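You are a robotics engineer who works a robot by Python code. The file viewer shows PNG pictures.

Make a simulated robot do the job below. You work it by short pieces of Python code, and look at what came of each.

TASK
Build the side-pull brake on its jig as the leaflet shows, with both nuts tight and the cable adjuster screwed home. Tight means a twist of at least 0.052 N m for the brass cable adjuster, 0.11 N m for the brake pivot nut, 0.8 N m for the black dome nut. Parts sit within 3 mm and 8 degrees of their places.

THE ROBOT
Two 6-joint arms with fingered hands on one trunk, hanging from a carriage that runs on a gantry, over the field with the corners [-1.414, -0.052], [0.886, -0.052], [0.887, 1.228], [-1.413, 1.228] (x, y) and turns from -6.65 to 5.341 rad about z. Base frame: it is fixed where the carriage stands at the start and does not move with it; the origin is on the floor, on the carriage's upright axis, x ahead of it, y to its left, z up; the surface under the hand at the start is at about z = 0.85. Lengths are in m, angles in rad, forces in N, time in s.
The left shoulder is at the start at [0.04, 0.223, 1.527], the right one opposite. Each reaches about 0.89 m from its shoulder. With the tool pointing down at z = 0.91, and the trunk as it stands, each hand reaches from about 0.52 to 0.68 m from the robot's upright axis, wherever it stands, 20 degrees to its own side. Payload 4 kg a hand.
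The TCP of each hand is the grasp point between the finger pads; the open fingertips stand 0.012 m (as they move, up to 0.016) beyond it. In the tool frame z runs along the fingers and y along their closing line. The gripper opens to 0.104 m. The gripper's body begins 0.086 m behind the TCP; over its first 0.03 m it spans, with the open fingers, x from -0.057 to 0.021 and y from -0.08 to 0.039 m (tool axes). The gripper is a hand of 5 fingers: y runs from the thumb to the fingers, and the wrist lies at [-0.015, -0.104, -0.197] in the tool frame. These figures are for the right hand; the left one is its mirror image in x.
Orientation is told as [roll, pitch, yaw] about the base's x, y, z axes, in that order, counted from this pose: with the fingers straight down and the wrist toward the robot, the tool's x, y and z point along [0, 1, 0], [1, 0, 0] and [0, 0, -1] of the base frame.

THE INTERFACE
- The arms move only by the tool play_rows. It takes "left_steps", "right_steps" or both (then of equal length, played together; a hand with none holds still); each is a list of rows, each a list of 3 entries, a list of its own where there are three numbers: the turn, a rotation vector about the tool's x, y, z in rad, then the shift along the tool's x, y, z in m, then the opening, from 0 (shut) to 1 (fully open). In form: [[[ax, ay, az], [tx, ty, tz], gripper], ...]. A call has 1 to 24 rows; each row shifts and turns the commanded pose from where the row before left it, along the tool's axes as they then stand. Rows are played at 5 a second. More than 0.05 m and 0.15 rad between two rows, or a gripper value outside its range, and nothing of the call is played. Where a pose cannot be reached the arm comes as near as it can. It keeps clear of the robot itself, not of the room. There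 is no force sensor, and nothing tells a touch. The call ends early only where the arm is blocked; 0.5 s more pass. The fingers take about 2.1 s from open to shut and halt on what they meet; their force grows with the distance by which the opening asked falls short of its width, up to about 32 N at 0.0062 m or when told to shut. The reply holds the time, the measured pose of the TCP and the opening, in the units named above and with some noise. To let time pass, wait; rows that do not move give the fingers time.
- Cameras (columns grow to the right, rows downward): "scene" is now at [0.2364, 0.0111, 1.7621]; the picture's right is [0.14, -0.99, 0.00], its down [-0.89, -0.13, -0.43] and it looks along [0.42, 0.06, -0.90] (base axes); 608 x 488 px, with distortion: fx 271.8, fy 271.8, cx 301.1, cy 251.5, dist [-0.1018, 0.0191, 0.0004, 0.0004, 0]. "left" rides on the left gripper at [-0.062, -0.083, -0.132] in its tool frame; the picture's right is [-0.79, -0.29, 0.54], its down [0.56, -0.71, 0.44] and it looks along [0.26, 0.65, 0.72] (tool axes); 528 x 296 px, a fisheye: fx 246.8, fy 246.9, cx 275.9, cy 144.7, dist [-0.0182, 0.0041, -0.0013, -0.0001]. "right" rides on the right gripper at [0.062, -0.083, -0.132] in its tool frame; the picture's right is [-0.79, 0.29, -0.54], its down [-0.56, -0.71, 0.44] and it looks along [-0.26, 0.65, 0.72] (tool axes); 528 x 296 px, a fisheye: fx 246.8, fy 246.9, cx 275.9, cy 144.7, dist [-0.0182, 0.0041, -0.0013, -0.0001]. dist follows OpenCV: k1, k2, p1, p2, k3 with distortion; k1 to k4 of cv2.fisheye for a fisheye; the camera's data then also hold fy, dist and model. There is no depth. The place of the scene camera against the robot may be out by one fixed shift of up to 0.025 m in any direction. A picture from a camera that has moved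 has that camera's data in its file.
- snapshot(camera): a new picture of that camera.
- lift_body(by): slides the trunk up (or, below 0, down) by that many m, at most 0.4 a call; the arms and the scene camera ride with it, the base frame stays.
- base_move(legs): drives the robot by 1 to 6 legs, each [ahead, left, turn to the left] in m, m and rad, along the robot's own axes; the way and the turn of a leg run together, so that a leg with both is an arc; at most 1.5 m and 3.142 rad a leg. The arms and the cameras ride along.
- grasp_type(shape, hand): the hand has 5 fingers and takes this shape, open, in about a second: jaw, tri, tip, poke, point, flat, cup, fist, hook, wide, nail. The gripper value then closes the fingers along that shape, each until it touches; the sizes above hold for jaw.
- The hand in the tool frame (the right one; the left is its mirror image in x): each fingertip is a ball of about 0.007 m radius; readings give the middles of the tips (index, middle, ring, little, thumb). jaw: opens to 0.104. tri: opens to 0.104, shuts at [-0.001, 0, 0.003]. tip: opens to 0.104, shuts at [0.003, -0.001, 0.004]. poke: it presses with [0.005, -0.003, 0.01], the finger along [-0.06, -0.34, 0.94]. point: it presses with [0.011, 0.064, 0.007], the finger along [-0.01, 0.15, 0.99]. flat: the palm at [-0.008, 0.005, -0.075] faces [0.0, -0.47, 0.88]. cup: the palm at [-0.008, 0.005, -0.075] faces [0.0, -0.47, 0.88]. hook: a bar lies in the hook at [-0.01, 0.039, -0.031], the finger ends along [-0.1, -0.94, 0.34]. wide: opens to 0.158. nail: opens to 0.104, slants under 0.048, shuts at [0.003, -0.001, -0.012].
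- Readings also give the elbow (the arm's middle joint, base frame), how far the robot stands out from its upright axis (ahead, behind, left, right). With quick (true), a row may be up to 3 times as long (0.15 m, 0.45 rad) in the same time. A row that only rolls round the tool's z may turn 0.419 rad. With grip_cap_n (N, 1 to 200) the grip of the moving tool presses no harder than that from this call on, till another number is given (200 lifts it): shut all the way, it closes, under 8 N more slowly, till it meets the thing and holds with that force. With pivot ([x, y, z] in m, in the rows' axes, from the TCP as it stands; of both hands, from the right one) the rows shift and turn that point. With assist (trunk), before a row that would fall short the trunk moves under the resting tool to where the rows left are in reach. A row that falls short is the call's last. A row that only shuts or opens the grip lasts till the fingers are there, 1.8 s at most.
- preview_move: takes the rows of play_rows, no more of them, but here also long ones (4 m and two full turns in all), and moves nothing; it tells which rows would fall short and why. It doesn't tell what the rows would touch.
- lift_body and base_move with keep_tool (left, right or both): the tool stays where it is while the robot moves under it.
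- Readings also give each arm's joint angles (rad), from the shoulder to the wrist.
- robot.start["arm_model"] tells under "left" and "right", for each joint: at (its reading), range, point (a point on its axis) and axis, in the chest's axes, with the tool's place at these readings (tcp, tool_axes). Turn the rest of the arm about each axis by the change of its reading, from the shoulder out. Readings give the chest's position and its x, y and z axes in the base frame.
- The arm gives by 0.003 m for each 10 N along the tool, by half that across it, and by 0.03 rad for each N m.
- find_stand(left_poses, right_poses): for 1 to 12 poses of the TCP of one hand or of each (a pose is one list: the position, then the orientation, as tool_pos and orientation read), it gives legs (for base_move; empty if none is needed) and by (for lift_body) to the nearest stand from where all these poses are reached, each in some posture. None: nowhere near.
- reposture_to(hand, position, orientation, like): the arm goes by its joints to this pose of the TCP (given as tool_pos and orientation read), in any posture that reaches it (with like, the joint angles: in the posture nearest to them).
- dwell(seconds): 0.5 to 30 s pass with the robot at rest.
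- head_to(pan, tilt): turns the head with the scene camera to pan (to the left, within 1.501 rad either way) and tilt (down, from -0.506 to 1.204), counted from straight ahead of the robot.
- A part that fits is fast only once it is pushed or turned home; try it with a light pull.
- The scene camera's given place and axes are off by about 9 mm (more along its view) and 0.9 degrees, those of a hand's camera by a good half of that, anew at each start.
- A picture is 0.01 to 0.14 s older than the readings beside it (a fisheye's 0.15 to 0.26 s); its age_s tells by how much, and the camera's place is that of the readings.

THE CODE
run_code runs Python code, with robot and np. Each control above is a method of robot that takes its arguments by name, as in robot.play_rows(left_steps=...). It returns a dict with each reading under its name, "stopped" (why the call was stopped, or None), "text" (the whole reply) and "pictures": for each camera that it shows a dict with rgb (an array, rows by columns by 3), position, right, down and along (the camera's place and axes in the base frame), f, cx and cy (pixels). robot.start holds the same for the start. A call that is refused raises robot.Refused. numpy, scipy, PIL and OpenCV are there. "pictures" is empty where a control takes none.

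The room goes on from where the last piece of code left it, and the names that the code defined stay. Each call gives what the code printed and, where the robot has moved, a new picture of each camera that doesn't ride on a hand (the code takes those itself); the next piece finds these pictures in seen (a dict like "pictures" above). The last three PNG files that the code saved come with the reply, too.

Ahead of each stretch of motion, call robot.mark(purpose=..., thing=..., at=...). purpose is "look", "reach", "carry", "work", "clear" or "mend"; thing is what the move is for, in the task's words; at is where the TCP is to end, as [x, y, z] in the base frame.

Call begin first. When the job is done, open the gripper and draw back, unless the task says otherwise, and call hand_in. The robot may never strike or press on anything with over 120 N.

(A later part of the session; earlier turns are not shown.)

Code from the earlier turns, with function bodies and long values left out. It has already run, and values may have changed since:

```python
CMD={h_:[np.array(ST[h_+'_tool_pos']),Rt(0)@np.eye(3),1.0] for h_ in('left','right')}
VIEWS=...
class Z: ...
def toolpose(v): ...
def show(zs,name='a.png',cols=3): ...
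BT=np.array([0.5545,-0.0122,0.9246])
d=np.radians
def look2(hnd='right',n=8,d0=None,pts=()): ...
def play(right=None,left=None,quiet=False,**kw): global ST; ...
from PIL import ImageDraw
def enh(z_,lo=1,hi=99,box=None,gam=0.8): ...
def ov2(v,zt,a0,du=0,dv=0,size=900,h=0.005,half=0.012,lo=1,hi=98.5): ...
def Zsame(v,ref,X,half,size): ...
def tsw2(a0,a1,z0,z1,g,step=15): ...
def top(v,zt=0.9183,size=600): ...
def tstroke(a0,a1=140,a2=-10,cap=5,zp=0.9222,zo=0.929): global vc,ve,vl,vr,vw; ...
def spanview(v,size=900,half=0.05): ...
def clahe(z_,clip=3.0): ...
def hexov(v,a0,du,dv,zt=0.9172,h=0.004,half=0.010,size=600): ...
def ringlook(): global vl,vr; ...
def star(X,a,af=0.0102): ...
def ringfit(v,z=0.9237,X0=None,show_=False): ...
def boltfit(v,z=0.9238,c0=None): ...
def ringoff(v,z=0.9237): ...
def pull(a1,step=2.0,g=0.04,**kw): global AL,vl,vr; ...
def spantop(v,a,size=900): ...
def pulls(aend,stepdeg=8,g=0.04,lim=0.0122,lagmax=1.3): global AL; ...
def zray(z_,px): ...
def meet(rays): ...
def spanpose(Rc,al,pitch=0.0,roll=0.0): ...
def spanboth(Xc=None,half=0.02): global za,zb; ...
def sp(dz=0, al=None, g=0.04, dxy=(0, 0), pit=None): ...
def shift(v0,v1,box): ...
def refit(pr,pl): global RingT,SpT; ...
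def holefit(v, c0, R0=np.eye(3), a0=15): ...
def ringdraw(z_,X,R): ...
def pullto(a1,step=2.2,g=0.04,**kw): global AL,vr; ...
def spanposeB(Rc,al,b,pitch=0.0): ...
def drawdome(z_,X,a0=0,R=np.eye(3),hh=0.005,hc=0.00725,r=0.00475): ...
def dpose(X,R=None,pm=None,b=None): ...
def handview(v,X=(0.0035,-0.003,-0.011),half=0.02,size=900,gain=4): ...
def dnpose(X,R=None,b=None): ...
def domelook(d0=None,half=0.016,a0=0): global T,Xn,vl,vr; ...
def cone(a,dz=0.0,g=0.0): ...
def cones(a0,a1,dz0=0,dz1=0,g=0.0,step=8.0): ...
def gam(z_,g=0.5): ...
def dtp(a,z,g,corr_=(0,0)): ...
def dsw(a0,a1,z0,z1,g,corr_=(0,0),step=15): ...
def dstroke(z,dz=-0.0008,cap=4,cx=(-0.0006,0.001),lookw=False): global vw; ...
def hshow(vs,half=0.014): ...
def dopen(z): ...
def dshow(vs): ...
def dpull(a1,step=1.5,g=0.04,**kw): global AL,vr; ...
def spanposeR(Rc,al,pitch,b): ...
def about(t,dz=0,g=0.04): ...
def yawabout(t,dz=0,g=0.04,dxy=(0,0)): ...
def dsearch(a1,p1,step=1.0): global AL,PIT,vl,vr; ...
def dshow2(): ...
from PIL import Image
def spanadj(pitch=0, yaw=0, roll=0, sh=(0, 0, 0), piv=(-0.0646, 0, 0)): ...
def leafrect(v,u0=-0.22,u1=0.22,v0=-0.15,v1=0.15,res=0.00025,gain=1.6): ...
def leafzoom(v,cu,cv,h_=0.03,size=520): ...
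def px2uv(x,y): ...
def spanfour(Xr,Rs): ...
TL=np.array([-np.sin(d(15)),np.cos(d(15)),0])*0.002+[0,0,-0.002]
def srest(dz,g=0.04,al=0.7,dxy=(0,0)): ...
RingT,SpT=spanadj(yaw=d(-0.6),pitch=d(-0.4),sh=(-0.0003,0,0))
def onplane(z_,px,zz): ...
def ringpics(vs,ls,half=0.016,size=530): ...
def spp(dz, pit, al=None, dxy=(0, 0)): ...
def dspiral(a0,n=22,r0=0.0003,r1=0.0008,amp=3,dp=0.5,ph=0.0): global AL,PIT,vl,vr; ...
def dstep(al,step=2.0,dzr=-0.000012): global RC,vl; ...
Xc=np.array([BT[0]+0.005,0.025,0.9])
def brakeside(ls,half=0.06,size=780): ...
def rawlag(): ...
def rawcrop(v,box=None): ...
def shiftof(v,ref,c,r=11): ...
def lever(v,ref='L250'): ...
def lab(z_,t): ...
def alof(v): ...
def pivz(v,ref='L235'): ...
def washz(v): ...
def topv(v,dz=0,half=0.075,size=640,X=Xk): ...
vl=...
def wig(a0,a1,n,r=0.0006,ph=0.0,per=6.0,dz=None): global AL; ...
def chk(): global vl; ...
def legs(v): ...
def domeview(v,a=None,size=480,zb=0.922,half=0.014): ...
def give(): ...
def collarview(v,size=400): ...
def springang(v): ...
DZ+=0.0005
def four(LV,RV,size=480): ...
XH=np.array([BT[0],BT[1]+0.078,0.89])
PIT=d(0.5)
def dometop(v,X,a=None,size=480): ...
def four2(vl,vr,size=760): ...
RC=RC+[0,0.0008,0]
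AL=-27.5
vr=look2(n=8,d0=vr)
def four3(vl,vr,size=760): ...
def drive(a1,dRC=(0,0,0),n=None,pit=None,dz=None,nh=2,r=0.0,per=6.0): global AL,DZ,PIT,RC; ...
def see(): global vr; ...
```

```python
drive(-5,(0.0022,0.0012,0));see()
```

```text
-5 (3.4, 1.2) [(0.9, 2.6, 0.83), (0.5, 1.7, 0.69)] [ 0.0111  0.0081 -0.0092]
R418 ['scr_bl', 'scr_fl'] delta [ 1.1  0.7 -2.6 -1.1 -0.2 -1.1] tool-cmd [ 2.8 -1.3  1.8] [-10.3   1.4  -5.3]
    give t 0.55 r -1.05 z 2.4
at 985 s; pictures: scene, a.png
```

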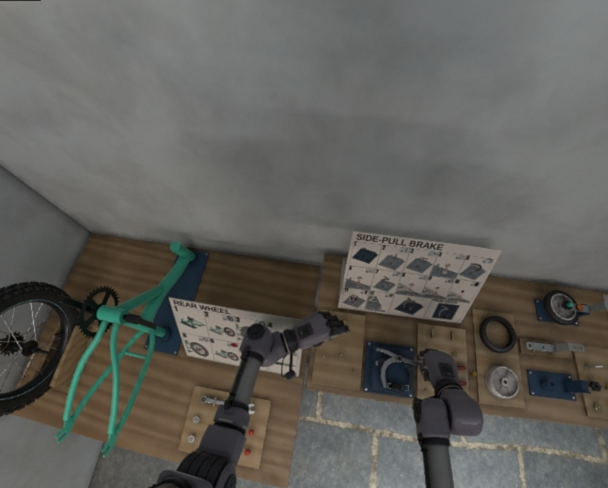

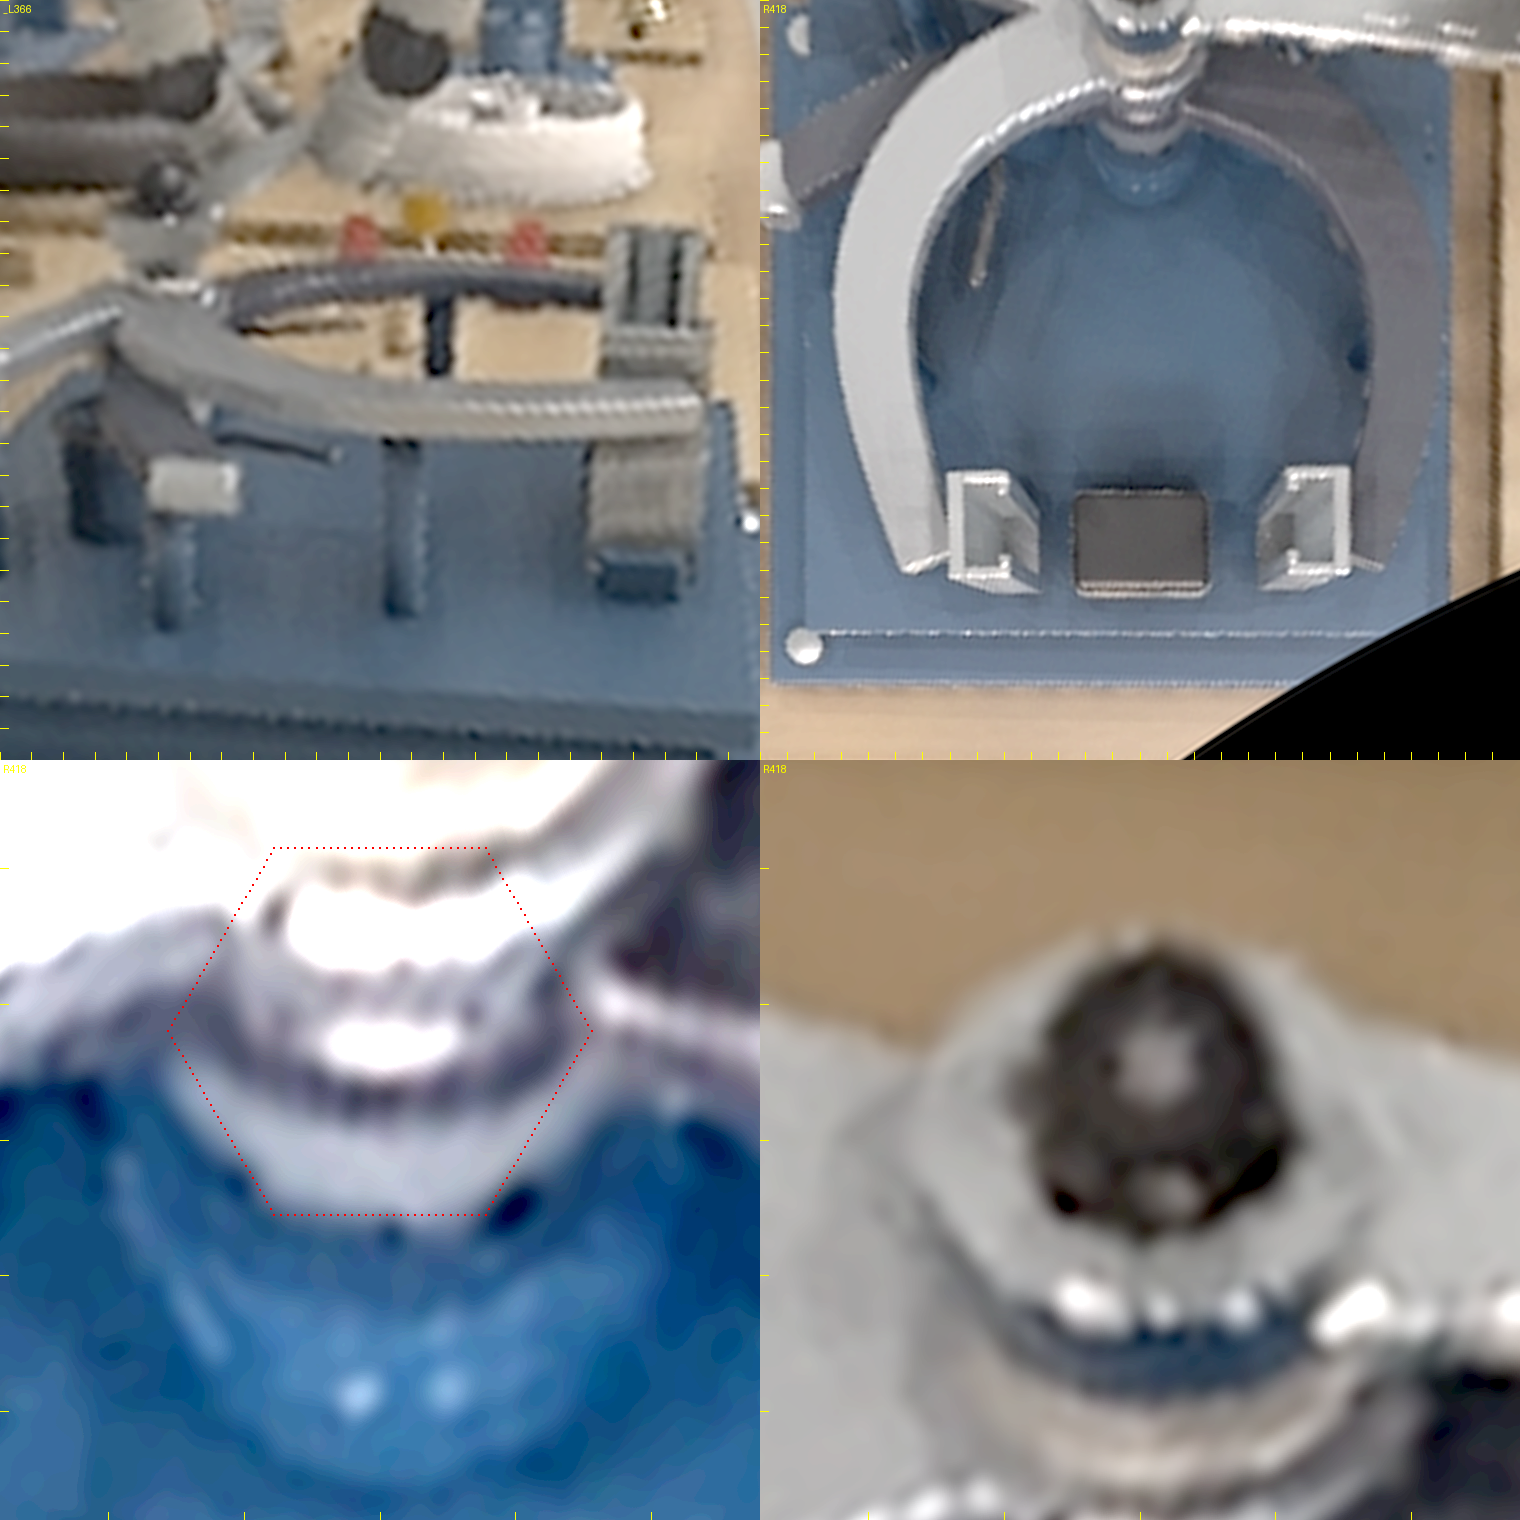

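```python
drive(-1,(0.0,0.001,0),n=3);see()
```

```text
-1 (2.5, 1.5) [(2.0, 3.7, 0.73), (-0.1, 2.0, 0.6)] [ 0.0113  0.0081 -0.0089]
R419 ['scr_bl', 'scr_fl'] delta [ 1.5  0.6 -5.2 -1.  -1.7 -1.1] tool-cmd [ 2.3 -0.8  2.7] [ 0.4  0.8 -1.5]
    give t -0.65 r -1.60 z 3.3
at 986 s; pictures: scene, a.png
```

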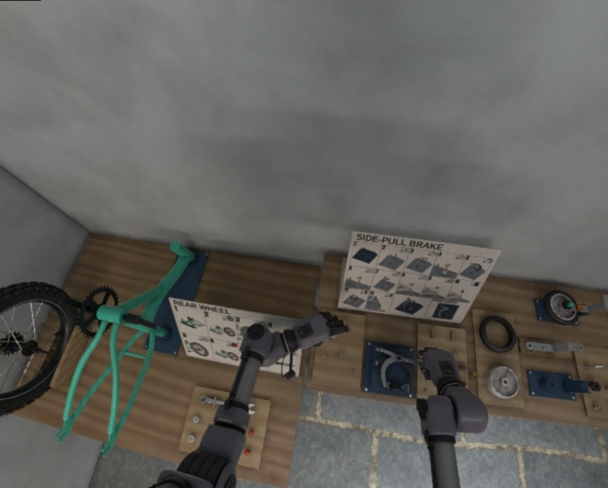

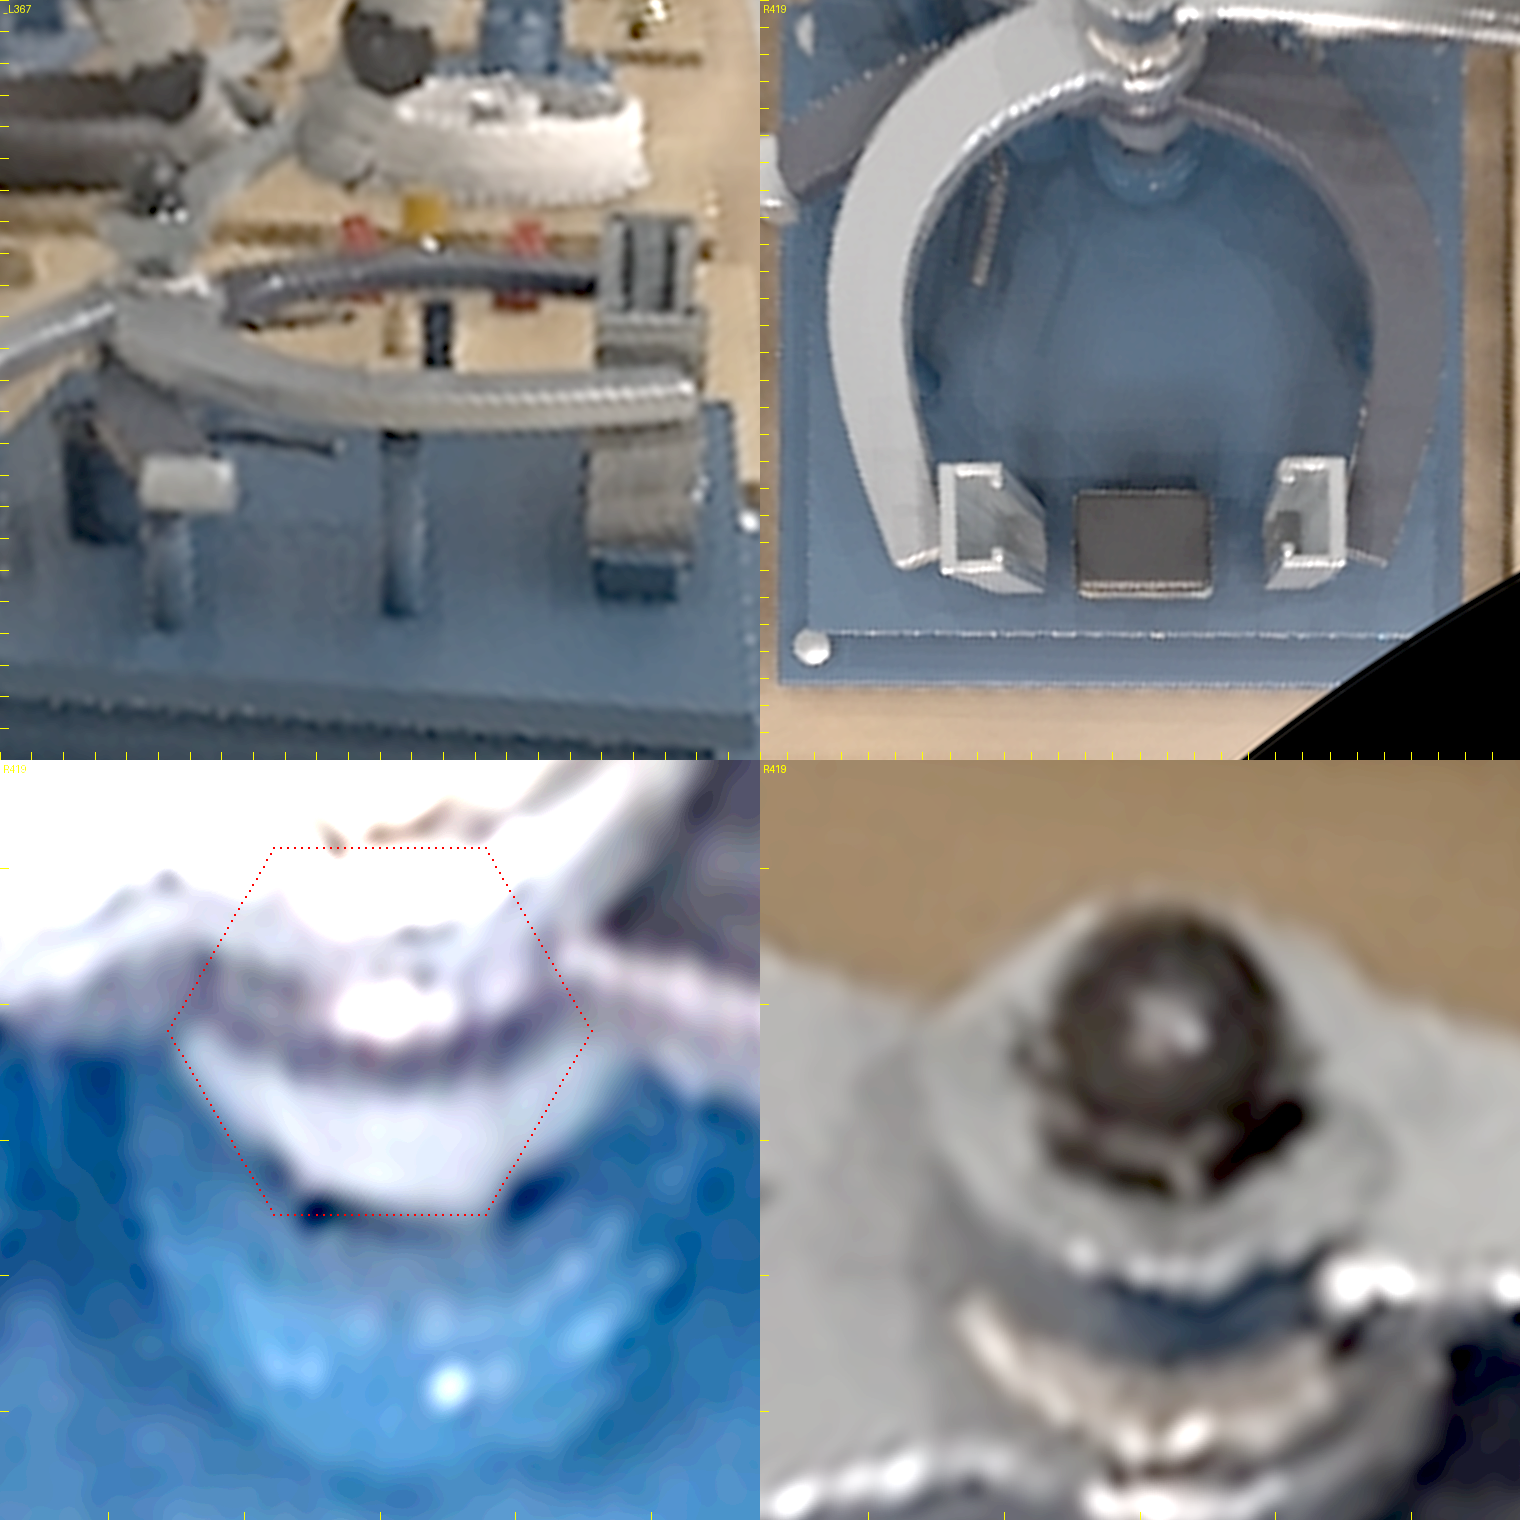

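```python
def cv2_(v,size=500,z=0.8935):
    Xk=np.array([BT[0],BT[1],z]);z_=enh(Z(v,Xk+[0,0.003,0],0.011,'top',size),0.5,93,gam=0.8);z_.d=ImageDraw.Draw(z_.im);return z_
vs=['R415','R416','R417','R418','R419']
vx=look2(n=24,d0=vr);vs.append(vx)
show([cv2_(v) for v in vs]+[enh(Z(v,[BT[0],BT[1],0.9265],0.011,'top',500),0.5,99,gam=0.55) for v in vs],cols=3)
```

```text
R420 ['scr_bl', 'scr_fl'] delta [ 2.3  0.6 -7.2 -0.9 -1.8 -1.2] tool-cmd [ 2.2 -0.7  2.6] [ 1.3  0.8 -3.5]
at 986 s; pictures: a.png
```

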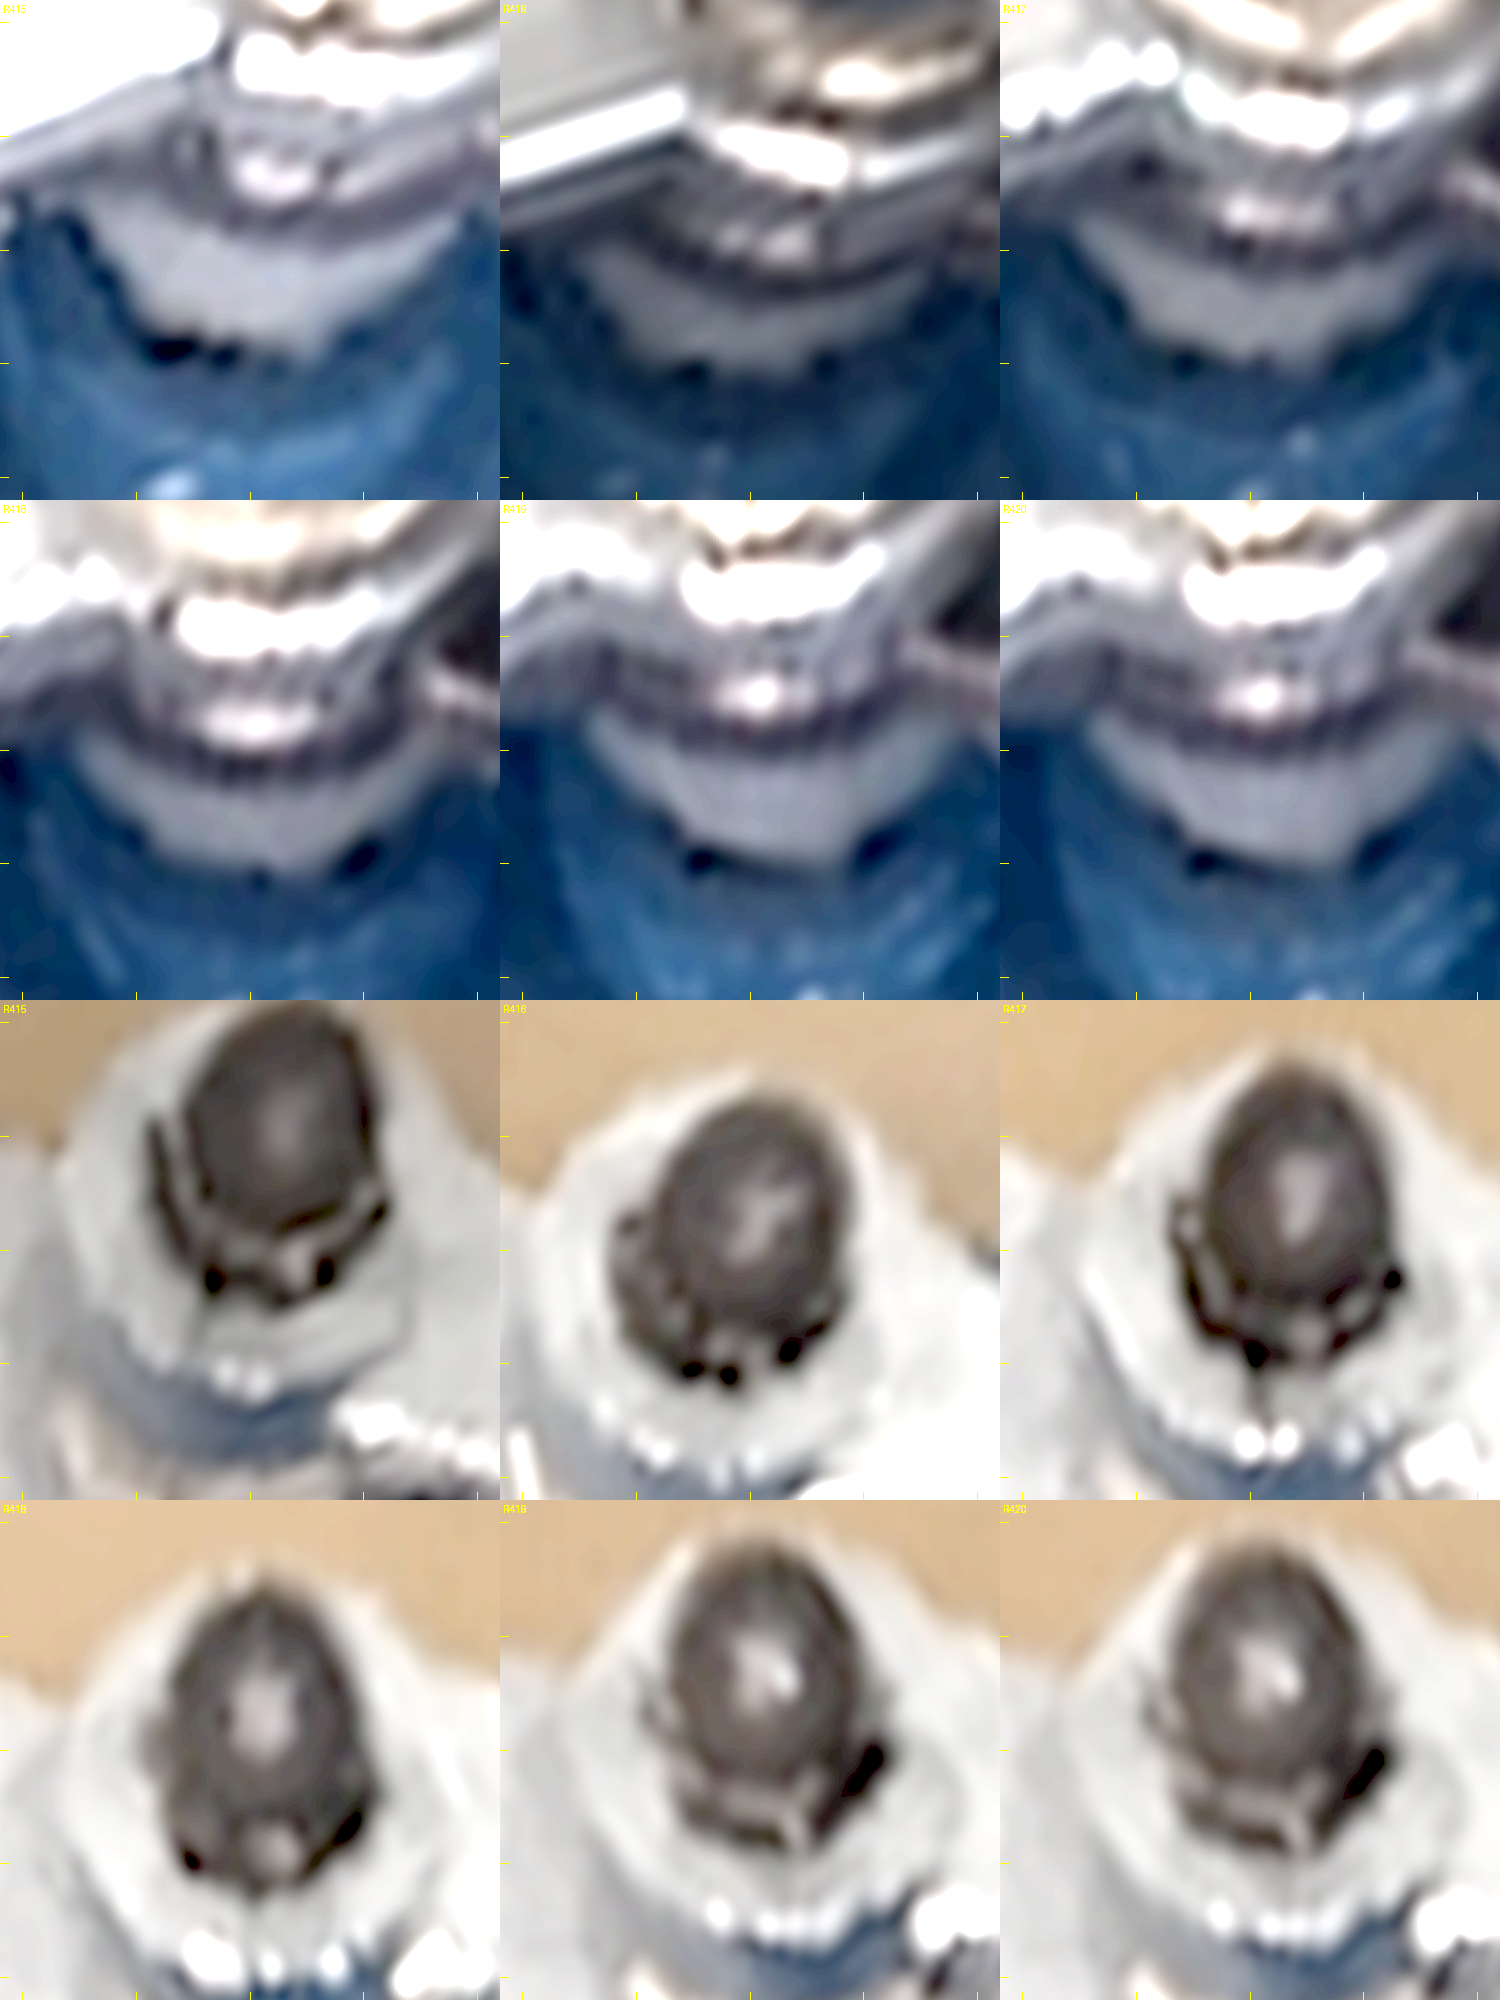

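```python
def see():
    global vr
    chk();vr=look2(n=8);give();show([gam(Zsame(vl,'L140',Xc,0.06,700),0.7),gam(Z(vr,XH+[0,-0.03,0],0.07,'top',700),0.7),cv2_(vr,700),domeview(vr,None,700)],cols=2)
drive(4,(-0.0003,0.0052,0),n=4);see()
```

```text
4 (2.4, 2.1) [(3.0, 3.9, 0.68), (-0.2, 2.5, 0.68)] [ 0.0121  0.0081 -0.0089]
R421 ['scr_fl'] delta [-0.1  0.3 -0.1 -0.5 -0.2 -0.2] tool-cmd [ 3.4 -1.6  3.4] [-2.5  0.4 -2.3]
    give t 0.64 r -1.12 z 3.5
at 987 s; pictures: scene, a.png
```

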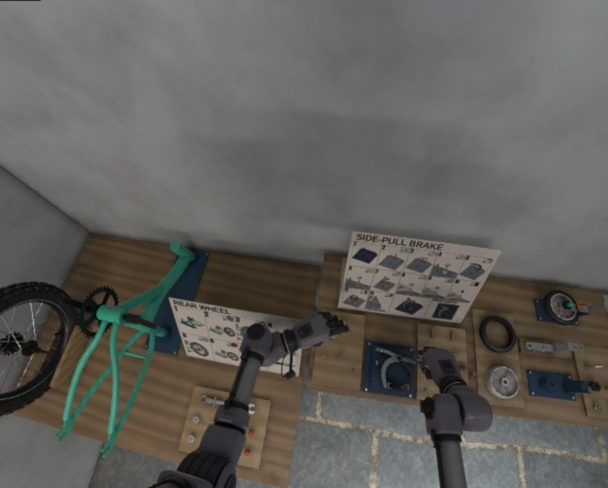

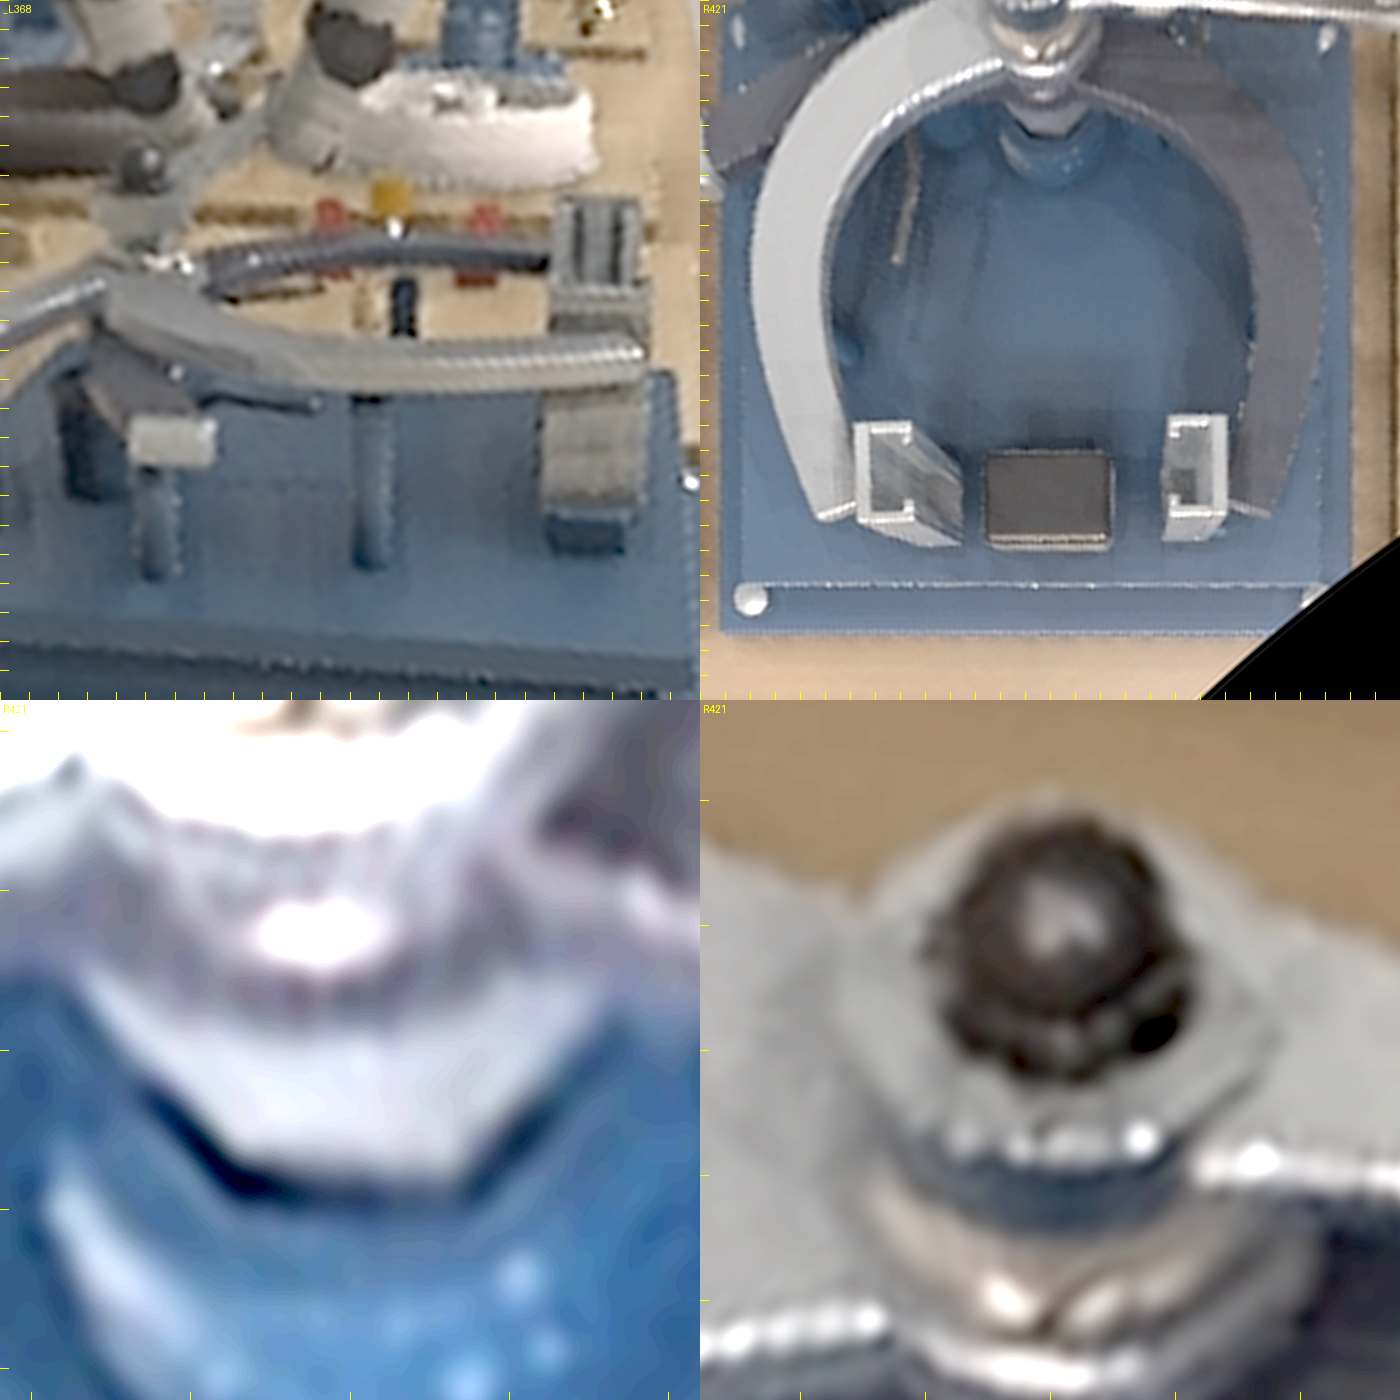

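```python
drive(-12,np.array([0.5548,-0.0105,RC[2]])-RC,n=7,dz=-0.0035);see()
```

```text
-12 (0.1, 1.2) [(3.0, 2.7, 0.77), (1.2, 1.8, 0.64)] [ 0.0109  0.009  -0.0088]
R422 ['scr_bl', 'scr_fl'] delta [ 0.3  0.5 -0.6 -0.8 -0.1 -0.8] tool-cmd [ 3.  -1.5  2.8] [-2.8 -2.1  2.5]
    give t 0.61 r -0.86 z 3.2
at 989 s; pictures: scene, a.png
```

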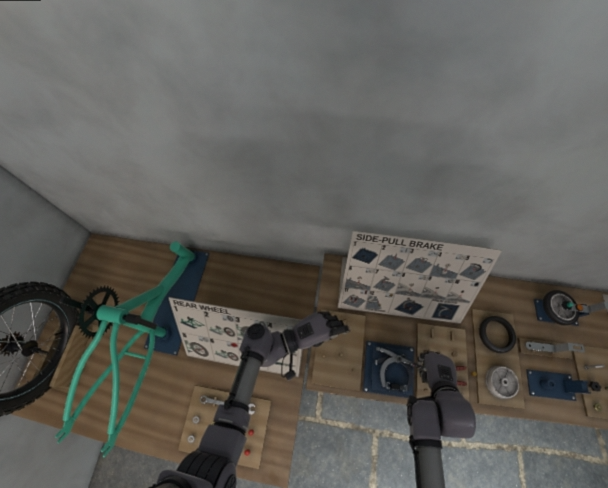

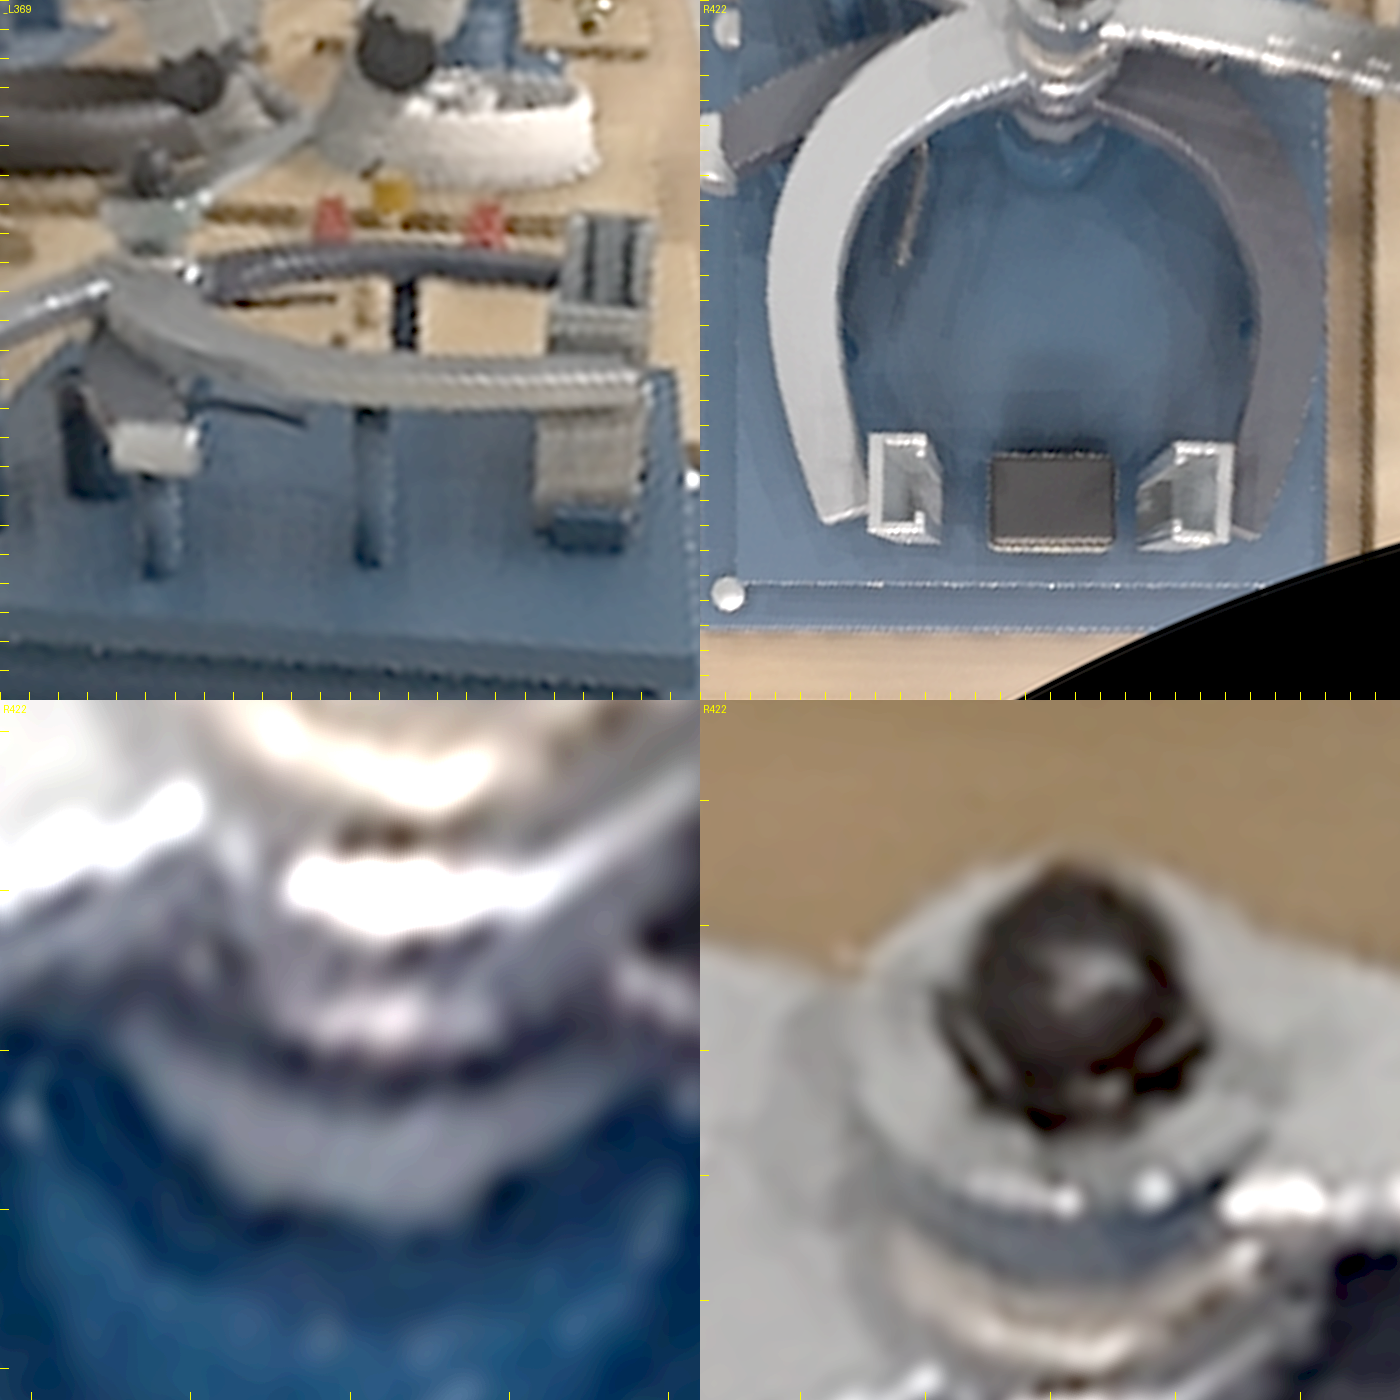

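```python
robot.mark(purpose='mend',thing='brake pivot nut',at=list(sp(-0.0068,-11)[0]))
poses=[sp(DZ+(-0.0070-DZ)*(i+1)/6,-11+1.5*(-1)**i) for i in range(6)]+[sp(-0.007,-11)]*3
play(right=poses,quiet=True);AL=-11;DZ=-0.007
def see2():
    global vr
    chk();vr=look2(n=8);give();show([gam(Zsame(vl,'L140',Xc,0.06,600),0.7),gam(Z(vr,XH+[0,-0.03,0],0.07,'top',600),0.7),enh(Zsame(vl,'L140',BT+[0,0,-0.002],0.016,600),0.5,99.5),cv2_(vr,600),domeview(vr,None,600),gam(Z(vr,(RC+CMD['right'][0])/2,0.05,'side',600),0.6)],cols=3)
see2()
```

```text
-11 (0.1, 1.2) [(2.1, 2.5, 0.76), (1.0, 2.0, 0.64)] [ 0.0109  0.009  -0.0084]
R423 ['scr_bl', 'scr_fl'] delta [ 0.   1.  -1.5 -2.1 -1.1 -0.8] tool-cmd [ 3.6 -1.5  2.9] [-3.  -0.6  0.4]
    give t -0.09 r 0.24 z 3.3
at 991 s; pictures: scene, a.png
```

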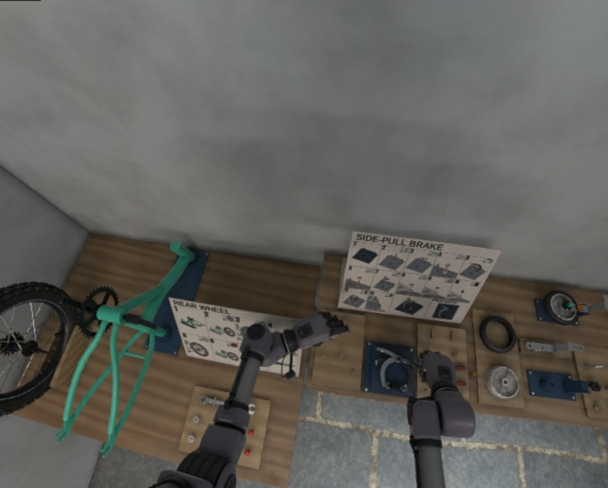

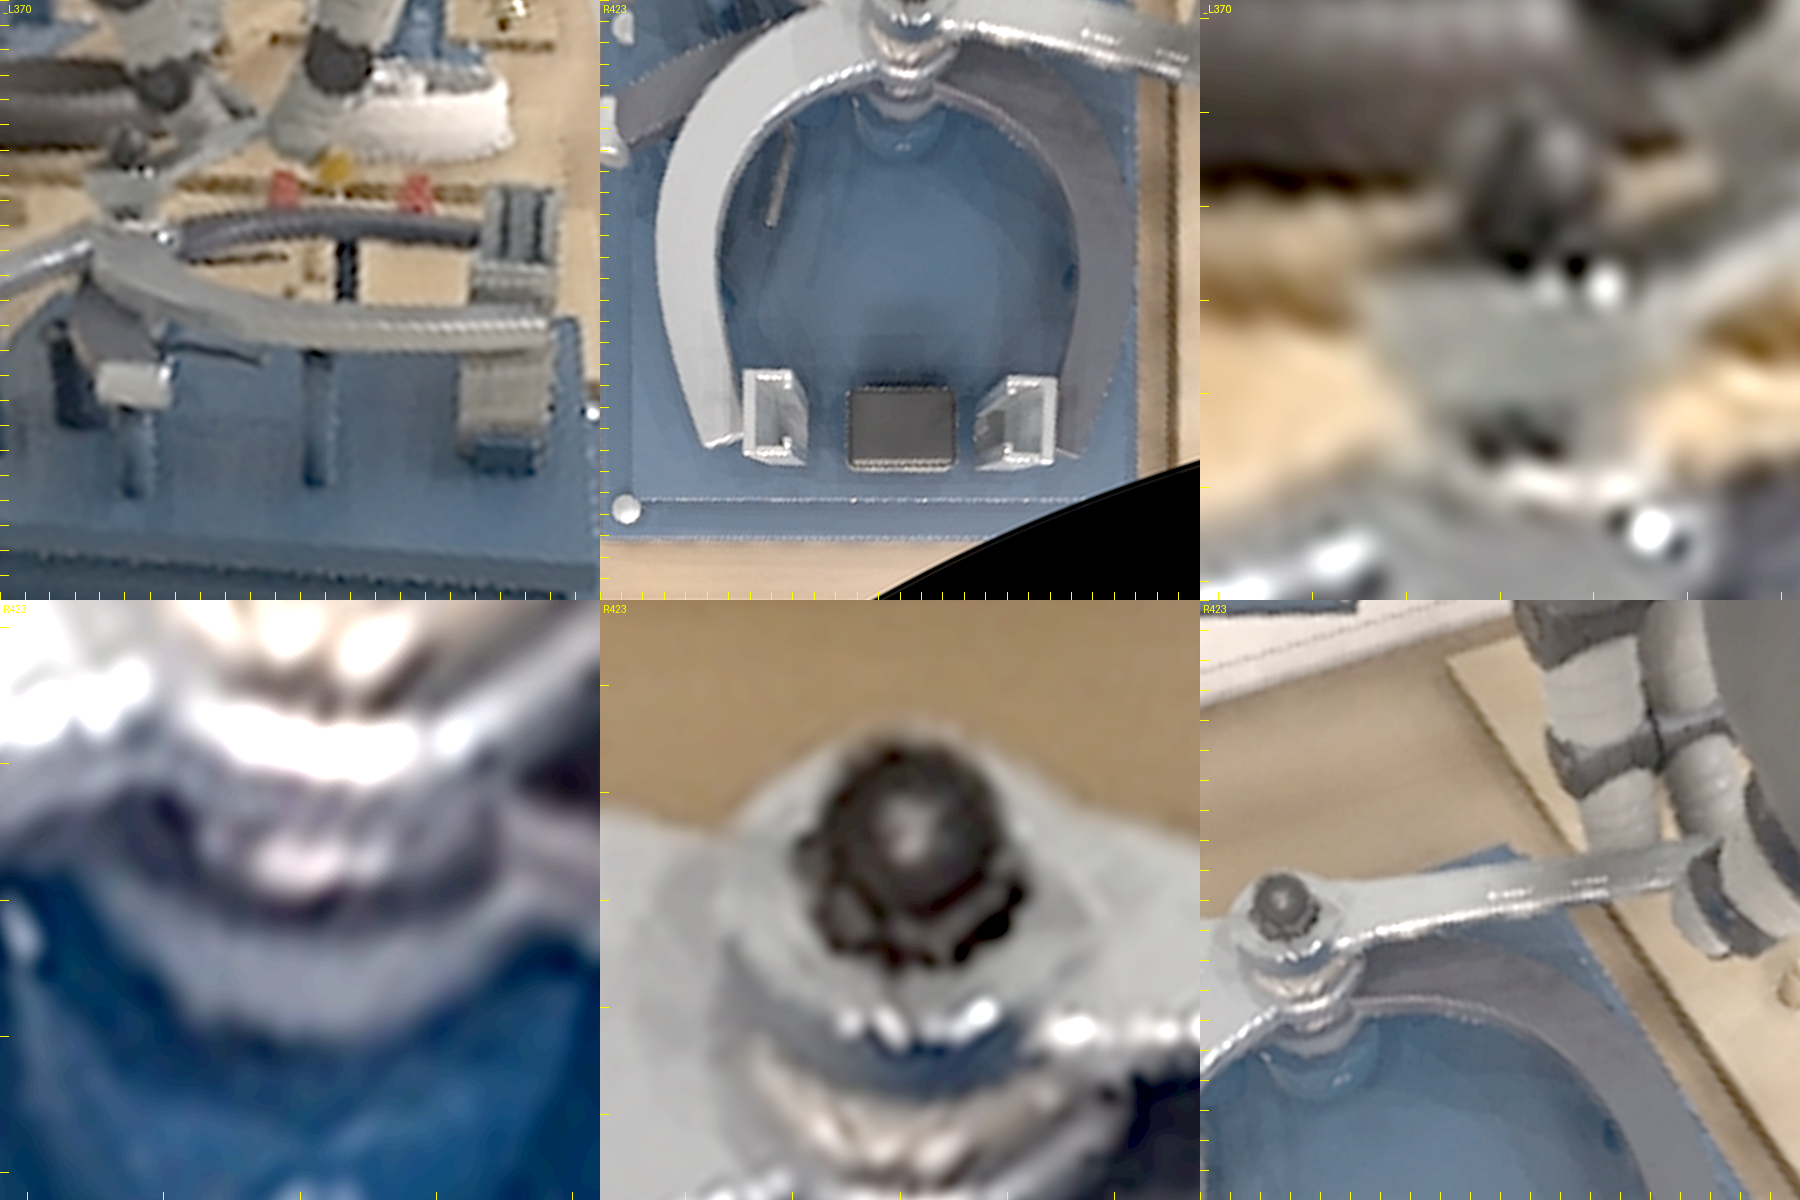

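```python
pp,RR=toolpose(vr);Xr=pp+RR@RingT;Rs=RR@SpT;print(Xr,np.degrees(np.arctan2(Rs[1,0],Rs[0,0])),Rs[:,2],TL)
RT_,ST_=spanadj(pitch=d(-3.5),yaw=d(-1));Xr=pp+RR@RT_;Rs=RR@ST_;print(Xr,np.degrees(np.arctan2(Rs[1,0],Rs[0,0])),Rs[:,2]);spanfour(Xr,Rs)
```

```text
[ 0.5547 -0.0102  0.9172] -10.978421625075454 [ 0.0301 -0.006   0.9995] [-0.0005  0.0019 -0.002 ]
[ 0.5545 -0.0113  0.9212] -11.9774323982069 [-0.0297  0.0067  0.9995]
at 991 s; pictures: a.png
```

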